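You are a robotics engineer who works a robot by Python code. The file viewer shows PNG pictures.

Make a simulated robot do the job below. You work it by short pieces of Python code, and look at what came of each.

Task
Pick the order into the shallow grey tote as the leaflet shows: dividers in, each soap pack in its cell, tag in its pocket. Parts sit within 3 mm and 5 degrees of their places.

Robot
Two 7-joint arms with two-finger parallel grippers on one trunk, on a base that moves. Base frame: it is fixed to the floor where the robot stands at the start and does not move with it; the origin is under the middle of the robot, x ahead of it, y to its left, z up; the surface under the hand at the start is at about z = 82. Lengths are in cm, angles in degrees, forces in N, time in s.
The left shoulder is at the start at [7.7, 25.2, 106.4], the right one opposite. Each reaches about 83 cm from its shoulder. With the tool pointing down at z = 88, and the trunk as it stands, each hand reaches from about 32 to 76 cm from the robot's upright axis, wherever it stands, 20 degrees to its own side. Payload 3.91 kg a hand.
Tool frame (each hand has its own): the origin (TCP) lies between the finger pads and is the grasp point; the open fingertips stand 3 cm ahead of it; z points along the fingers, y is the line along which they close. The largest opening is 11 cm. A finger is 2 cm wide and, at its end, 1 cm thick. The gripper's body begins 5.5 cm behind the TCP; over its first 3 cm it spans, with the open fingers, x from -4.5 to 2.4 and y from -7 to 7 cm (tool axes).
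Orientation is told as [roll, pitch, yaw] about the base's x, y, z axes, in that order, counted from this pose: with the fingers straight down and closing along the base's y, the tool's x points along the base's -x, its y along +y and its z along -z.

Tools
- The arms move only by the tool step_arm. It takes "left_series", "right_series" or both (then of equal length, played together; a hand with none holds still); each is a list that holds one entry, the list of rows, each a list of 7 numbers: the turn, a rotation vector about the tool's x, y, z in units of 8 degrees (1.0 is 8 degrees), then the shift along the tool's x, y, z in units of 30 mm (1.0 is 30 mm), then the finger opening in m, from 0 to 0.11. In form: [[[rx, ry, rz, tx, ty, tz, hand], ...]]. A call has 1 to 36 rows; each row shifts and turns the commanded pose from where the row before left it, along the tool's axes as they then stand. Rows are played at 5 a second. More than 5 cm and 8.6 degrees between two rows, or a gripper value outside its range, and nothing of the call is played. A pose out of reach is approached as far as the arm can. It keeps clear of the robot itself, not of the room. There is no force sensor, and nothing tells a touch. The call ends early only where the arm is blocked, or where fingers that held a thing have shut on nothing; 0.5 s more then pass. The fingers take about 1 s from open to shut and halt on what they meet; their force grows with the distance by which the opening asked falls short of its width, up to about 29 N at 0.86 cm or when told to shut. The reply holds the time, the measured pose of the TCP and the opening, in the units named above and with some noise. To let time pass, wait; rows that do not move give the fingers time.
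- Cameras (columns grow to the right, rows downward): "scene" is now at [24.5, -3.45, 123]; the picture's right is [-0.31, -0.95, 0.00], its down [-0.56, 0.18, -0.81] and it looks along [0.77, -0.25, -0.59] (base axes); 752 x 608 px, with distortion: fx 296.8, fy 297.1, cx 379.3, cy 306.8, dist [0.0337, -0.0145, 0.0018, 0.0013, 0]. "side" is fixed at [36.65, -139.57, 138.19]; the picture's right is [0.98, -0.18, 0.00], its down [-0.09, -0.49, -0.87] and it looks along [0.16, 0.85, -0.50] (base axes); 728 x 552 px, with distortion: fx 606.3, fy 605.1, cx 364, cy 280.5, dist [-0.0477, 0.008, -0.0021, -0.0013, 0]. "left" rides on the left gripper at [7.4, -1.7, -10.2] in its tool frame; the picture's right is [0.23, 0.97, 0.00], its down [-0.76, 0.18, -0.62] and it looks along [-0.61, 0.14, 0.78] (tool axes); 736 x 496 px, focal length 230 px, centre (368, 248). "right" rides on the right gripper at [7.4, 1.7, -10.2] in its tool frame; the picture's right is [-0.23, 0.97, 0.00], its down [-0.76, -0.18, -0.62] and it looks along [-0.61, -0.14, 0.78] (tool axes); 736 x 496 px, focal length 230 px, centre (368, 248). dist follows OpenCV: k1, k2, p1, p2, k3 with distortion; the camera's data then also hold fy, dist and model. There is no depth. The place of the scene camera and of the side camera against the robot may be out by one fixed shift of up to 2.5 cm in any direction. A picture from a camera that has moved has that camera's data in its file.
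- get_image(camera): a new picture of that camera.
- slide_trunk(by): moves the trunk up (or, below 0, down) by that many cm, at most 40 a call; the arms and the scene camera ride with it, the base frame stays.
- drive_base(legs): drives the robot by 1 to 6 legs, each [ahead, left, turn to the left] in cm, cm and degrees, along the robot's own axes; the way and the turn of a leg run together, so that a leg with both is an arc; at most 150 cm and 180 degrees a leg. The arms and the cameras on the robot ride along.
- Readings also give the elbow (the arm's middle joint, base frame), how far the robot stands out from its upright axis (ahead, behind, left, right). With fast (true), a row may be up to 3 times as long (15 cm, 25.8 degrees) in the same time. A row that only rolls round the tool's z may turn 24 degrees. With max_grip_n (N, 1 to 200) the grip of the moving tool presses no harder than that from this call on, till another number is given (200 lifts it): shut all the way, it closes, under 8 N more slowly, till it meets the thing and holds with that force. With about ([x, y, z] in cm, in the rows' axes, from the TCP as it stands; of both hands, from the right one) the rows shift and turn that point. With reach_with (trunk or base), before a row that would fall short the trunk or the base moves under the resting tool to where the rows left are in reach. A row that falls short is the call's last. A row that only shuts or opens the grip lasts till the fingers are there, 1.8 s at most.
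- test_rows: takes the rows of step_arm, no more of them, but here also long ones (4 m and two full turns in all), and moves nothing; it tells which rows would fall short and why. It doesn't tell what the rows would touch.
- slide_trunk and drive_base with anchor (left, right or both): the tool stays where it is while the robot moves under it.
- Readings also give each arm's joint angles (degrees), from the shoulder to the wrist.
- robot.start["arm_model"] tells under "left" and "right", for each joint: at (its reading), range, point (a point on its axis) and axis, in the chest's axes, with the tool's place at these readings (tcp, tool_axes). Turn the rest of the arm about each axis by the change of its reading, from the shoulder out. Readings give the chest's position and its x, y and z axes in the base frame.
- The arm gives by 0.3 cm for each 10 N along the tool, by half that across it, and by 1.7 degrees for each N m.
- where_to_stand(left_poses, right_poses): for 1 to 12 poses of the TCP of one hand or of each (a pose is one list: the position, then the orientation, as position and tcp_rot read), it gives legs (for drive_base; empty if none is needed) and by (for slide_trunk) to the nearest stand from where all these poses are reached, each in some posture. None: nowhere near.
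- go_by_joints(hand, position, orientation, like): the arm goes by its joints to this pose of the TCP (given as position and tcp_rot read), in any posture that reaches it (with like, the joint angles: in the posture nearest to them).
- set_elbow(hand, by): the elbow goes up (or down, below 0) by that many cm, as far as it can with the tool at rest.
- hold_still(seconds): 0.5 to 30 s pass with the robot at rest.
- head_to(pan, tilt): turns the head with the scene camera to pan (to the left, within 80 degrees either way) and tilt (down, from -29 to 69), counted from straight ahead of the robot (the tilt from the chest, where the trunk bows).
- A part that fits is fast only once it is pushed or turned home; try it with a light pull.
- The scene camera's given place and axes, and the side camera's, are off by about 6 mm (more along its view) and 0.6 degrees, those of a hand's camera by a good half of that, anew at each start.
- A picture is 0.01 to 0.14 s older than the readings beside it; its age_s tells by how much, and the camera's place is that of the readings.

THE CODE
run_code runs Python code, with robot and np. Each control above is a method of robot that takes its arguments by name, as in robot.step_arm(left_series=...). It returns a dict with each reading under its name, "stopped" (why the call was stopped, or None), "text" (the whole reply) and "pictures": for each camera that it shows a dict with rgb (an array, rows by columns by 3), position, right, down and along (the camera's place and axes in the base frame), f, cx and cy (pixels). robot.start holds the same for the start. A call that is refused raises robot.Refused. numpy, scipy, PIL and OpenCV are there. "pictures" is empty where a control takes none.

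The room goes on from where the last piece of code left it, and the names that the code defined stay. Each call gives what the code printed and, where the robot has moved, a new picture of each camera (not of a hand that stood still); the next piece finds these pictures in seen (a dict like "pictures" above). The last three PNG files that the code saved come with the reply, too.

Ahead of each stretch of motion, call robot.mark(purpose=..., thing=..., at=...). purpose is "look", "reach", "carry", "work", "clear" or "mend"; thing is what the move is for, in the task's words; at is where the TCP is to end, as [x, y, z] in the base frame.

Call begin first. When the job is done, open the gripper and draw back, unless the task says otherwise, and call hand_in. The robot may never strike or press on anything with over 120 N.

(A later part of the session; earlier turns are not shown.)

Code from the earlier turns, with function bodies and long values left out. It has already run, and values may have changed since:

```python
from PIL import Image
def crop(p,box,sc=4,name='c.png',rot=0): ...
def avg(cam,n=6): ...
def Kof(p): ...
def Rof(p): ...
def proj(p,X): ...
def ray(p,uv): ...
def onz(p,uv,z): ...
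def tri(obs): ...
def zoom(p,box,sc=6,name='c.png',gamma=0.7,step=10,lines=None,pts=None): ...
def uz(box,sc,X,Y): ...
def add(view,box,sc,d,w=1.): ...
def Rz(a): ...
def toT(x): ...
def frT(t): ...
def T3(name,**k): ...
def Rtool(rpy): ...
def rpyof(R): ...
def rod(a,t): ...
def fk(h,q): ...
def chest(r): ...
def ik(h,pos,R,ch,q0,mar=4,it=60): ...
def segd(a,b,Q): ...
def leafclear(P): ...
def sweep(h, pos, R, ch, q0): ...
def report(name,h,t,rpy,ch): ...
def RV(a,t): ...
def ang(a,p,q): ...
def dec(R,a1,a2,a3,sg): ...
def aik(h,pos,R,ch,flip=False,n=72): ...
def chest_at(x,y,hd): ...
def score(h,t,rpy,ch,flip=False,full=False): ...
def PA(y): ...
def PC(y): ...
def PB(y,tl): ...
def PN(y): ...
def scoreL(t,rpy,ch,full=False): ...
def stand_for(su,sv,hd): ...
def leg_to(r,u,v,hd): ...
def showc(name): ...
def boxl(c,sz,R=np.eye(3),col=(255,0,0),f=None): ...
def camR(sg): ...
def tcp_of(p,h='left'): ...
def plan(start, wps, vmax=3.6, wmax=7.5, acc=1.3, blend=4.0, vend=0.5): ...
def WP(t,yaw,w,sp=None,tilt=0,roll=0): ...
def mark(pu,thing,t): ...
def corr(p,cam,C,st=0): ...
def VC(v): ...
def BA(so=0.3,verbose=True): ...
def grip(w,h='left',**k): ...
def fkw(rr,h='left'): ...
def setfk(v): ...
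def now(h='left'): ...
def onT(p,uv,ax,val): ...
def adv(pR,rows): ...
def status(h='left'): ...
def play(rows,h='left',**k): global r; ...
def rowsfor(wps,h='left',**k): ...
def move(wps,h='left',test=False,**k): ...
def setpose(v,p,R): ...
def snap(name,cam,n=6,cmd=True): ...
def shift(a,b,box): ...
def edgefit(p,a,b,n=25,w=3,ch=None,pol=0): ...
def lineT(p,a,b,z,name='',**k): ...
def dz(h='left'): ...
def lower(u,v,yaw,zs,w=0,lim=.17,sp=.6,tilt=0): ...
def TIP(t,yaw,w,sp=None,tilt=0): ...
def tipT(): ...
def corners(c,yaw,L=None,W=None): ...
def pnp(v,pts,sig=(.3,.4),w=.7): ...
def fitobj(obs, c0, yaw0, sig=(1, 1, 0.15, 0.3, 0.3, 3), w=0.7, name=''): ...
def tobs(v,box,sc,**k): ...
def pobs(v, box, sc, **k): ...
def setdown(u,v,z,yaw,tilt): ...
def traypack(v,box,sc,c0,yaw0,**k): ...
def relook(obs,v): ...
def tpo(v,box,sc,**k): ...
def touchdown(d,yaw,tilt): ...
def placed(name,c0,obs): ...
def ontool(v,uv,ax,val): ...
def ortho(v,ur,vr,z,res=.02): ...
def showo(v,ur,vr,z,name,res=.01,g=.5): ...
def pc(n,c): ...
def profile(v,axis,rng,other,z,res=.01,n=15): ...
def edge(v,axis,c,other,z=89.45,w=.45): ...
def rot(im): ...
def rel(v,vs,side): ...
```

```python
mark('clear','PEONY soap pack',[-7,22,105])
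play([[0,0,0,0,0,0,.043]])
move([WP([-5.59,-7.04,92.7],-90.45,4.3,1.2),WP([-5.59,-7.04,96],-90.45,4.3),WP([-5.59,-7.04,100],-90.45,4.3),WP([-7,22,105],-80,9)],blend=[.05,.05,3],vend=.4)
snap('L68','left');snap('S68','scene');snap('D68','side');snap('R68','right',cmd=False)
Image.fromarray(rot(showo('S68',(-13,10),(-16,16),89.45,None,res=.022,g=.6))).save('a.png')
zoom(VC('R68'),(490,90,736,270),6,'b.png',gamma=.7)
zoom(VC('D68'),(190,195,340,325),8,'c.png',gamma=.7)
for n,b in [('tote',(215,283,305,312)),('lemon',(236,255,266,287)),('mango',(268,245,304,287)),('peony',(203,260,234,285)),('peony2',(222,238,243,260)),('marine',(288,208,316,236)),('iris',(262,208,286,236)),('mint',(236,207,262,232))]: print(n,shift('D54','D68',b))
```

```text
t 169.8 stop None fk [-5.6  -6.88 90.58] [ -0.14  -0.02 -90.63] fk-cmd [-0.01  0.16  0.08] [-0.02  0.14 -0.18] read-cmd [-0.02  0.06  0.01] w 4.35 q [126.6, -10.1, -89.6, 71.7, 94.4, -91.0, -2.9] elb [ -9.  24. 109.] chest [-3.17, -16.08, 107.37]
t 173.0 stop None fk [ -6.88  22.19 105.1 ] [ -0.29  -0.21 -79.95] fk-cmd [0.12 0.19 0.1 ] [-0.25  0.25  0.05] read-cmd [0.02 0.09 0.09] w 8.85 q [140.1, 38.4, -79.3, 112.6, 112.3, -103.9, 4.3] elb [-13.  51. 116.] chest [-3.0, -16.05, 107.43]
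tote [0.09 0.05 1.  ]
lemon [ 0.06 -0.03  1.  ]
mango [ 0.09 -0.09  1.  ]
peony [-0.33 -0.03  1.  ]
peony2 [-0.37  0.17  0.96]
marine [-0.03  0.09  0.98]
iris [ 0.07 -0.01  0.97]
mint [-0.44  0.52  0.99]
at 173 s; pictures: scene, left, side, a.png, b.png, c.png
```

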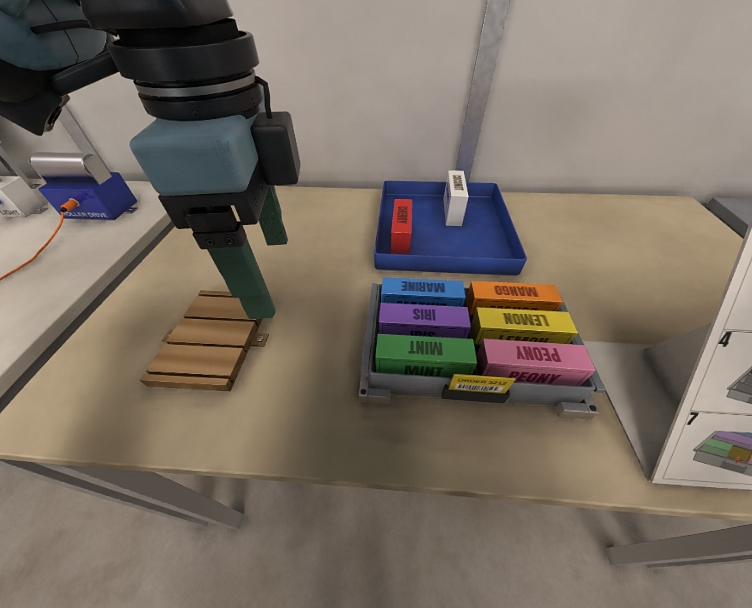

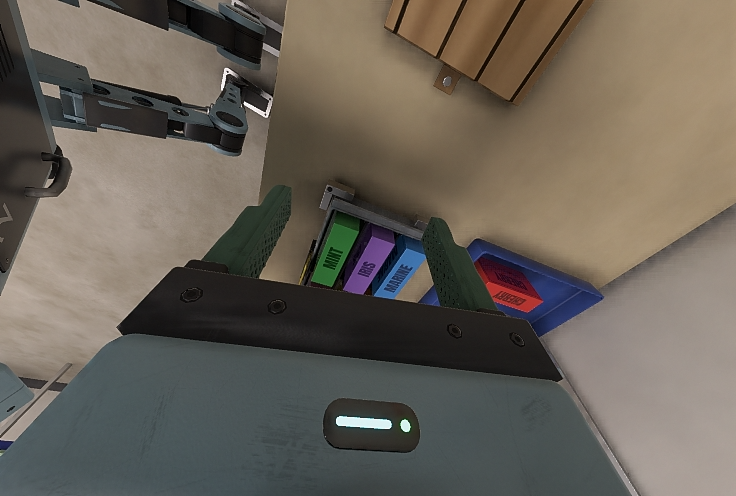

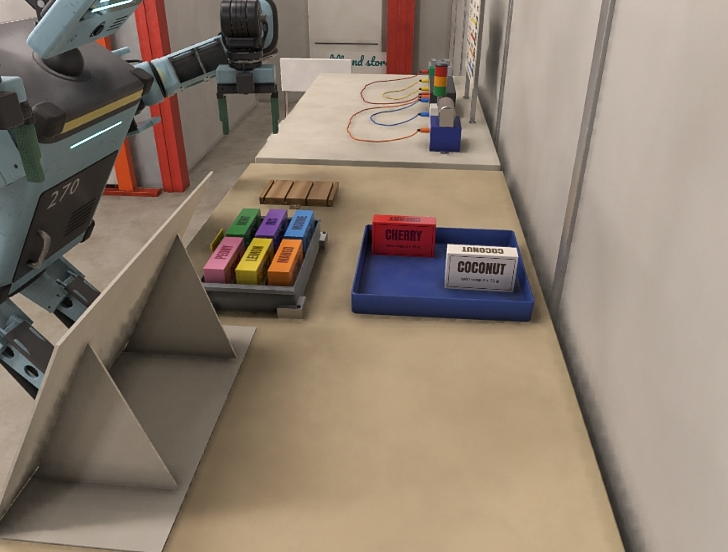

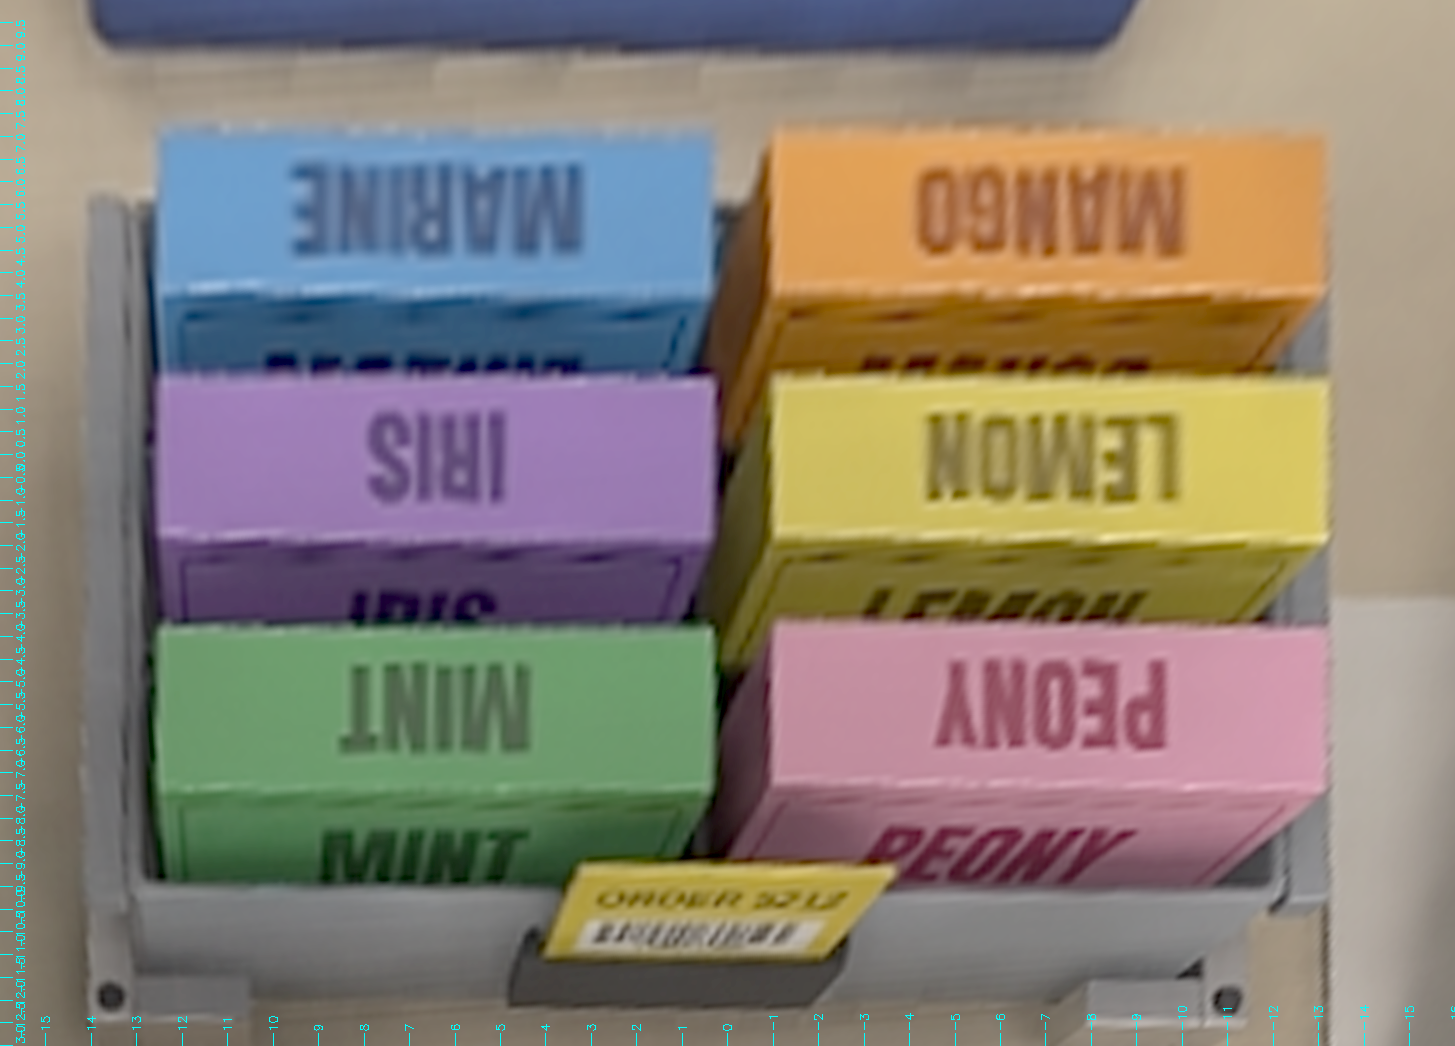

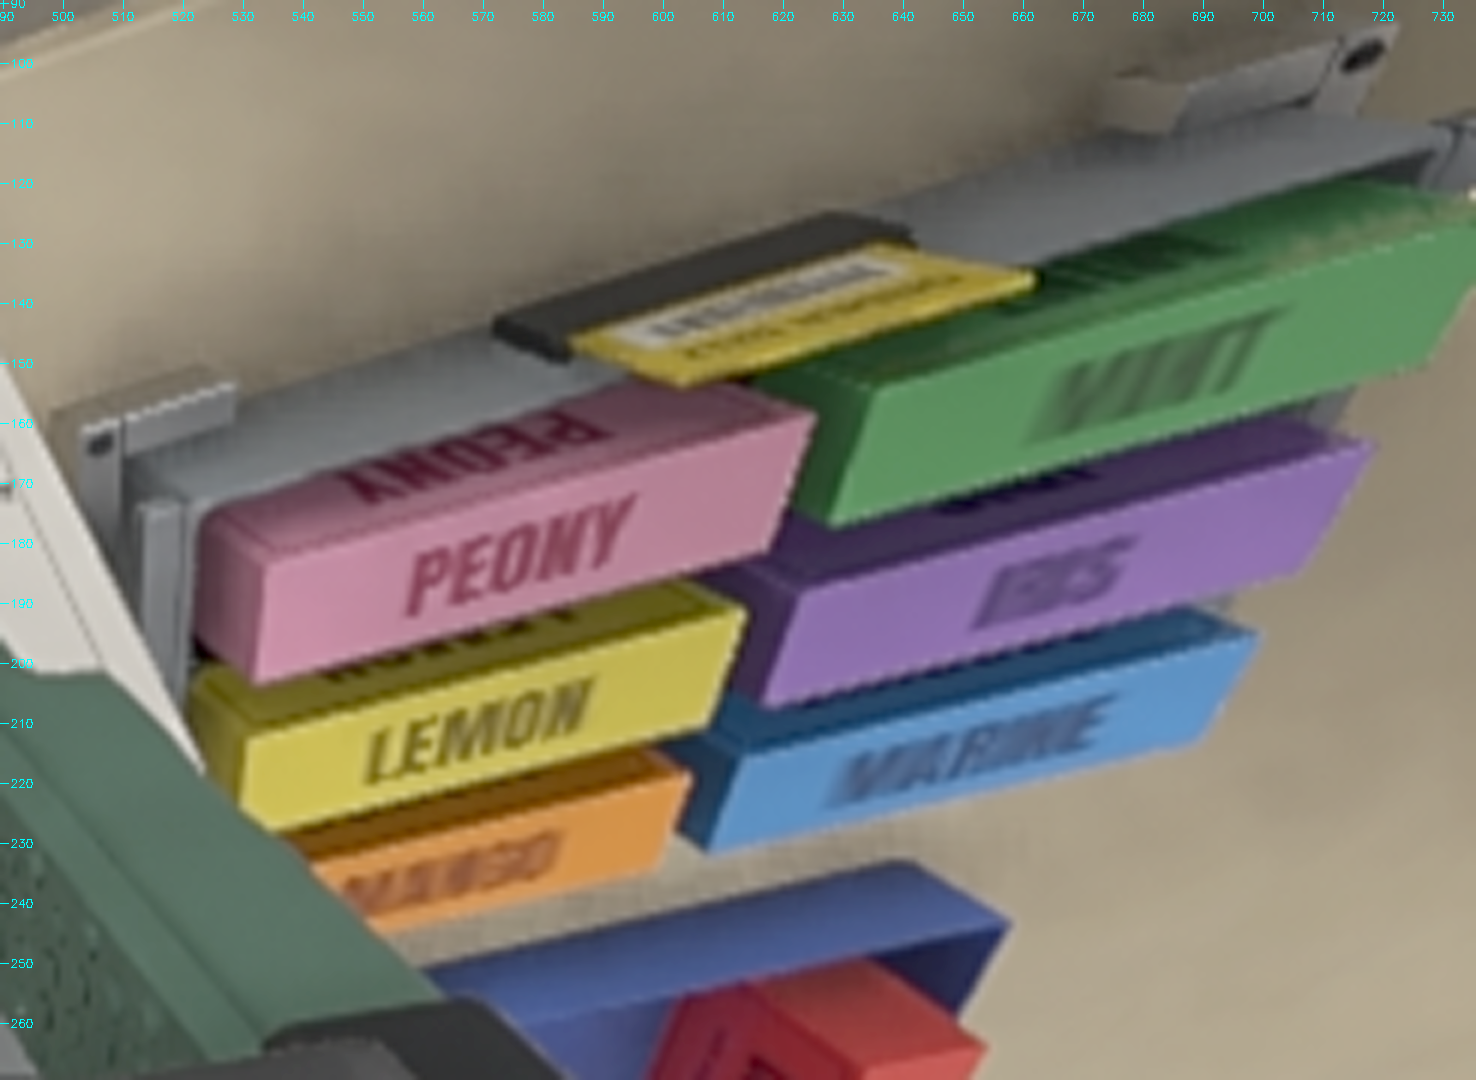

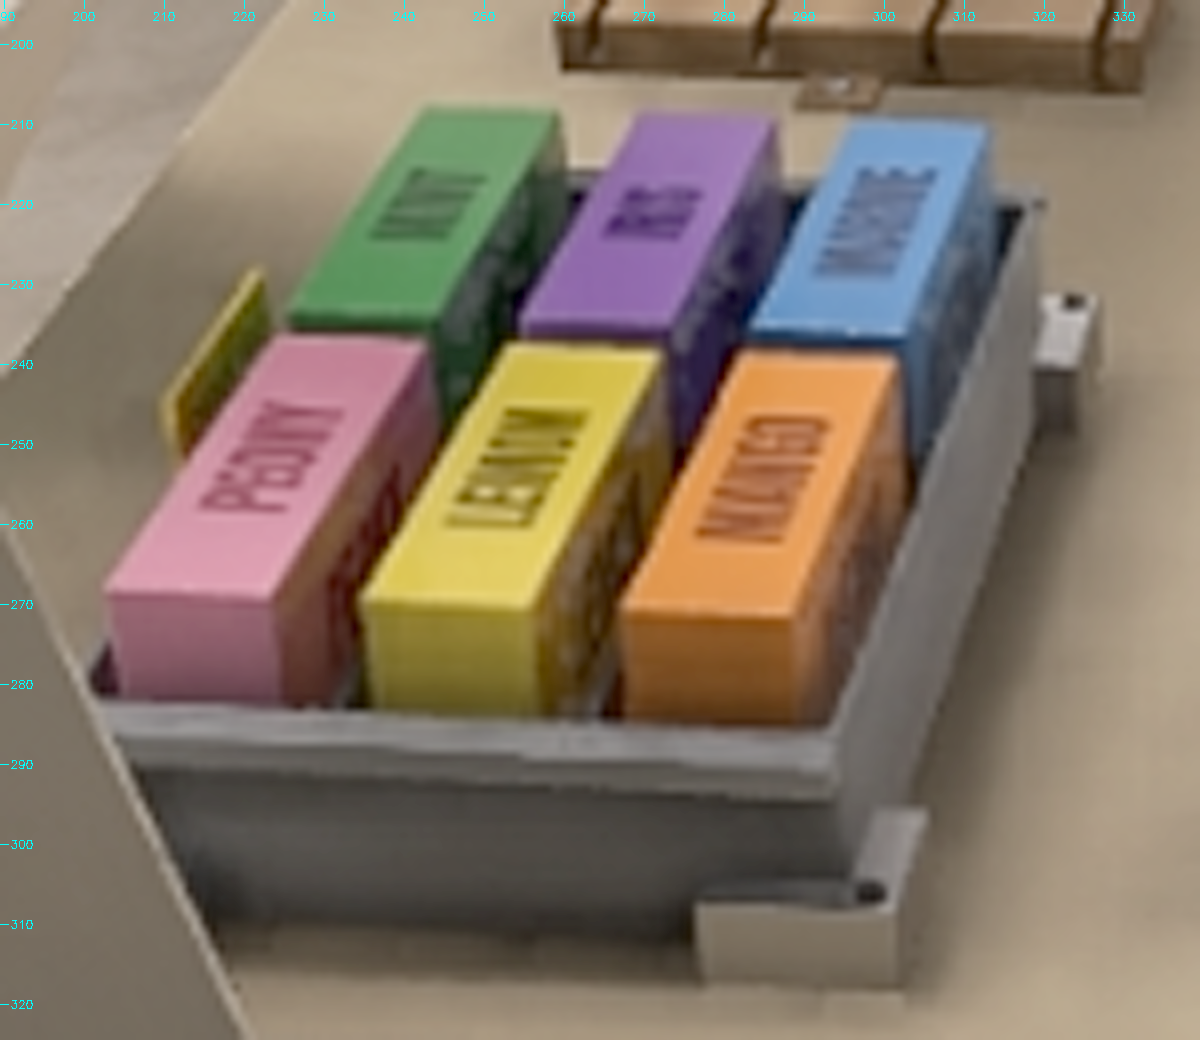

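```python
S=VC('S68');Rr=VC('R68');br=(490,90,736,270)
def so(x,y): return proj(S,frT([10-(y+.5)*.022,16-x*.022,89.45]))[0]
for n,qs,qr in [('tagTL',(578,866),(1034,279)),('tagTR',(897,868),(680,384)),('pkBL',(508,1004),(833,211)),('pkBR',(818,1006),(495,317))]:
    x,e=tri([(S,so(*qs)),(Rr,uz(br,6,*qr))]);print(n,toT(x),e)
```

```text
tagTL [-8.99  3.25 89.31] [array([-0. ,  0.1]), array([0., 0.])]
tagTR [-8.99 -3.82 89.27] [array([-0. , -0.1]), array([-0. , -0.1])]
pkBL [-9.18  3.72 83.4 ] [array([ 0. , -0.1]), array([-0. , -0.1])]
pkBR [-9.31 -4.34 83.62] [array([-0. , -0.3]), array([-0. , -0.2])]
at 173 s; pictures: none, as the robot has not moved
```

Request:
hand_in()

```text
Handed in.
```

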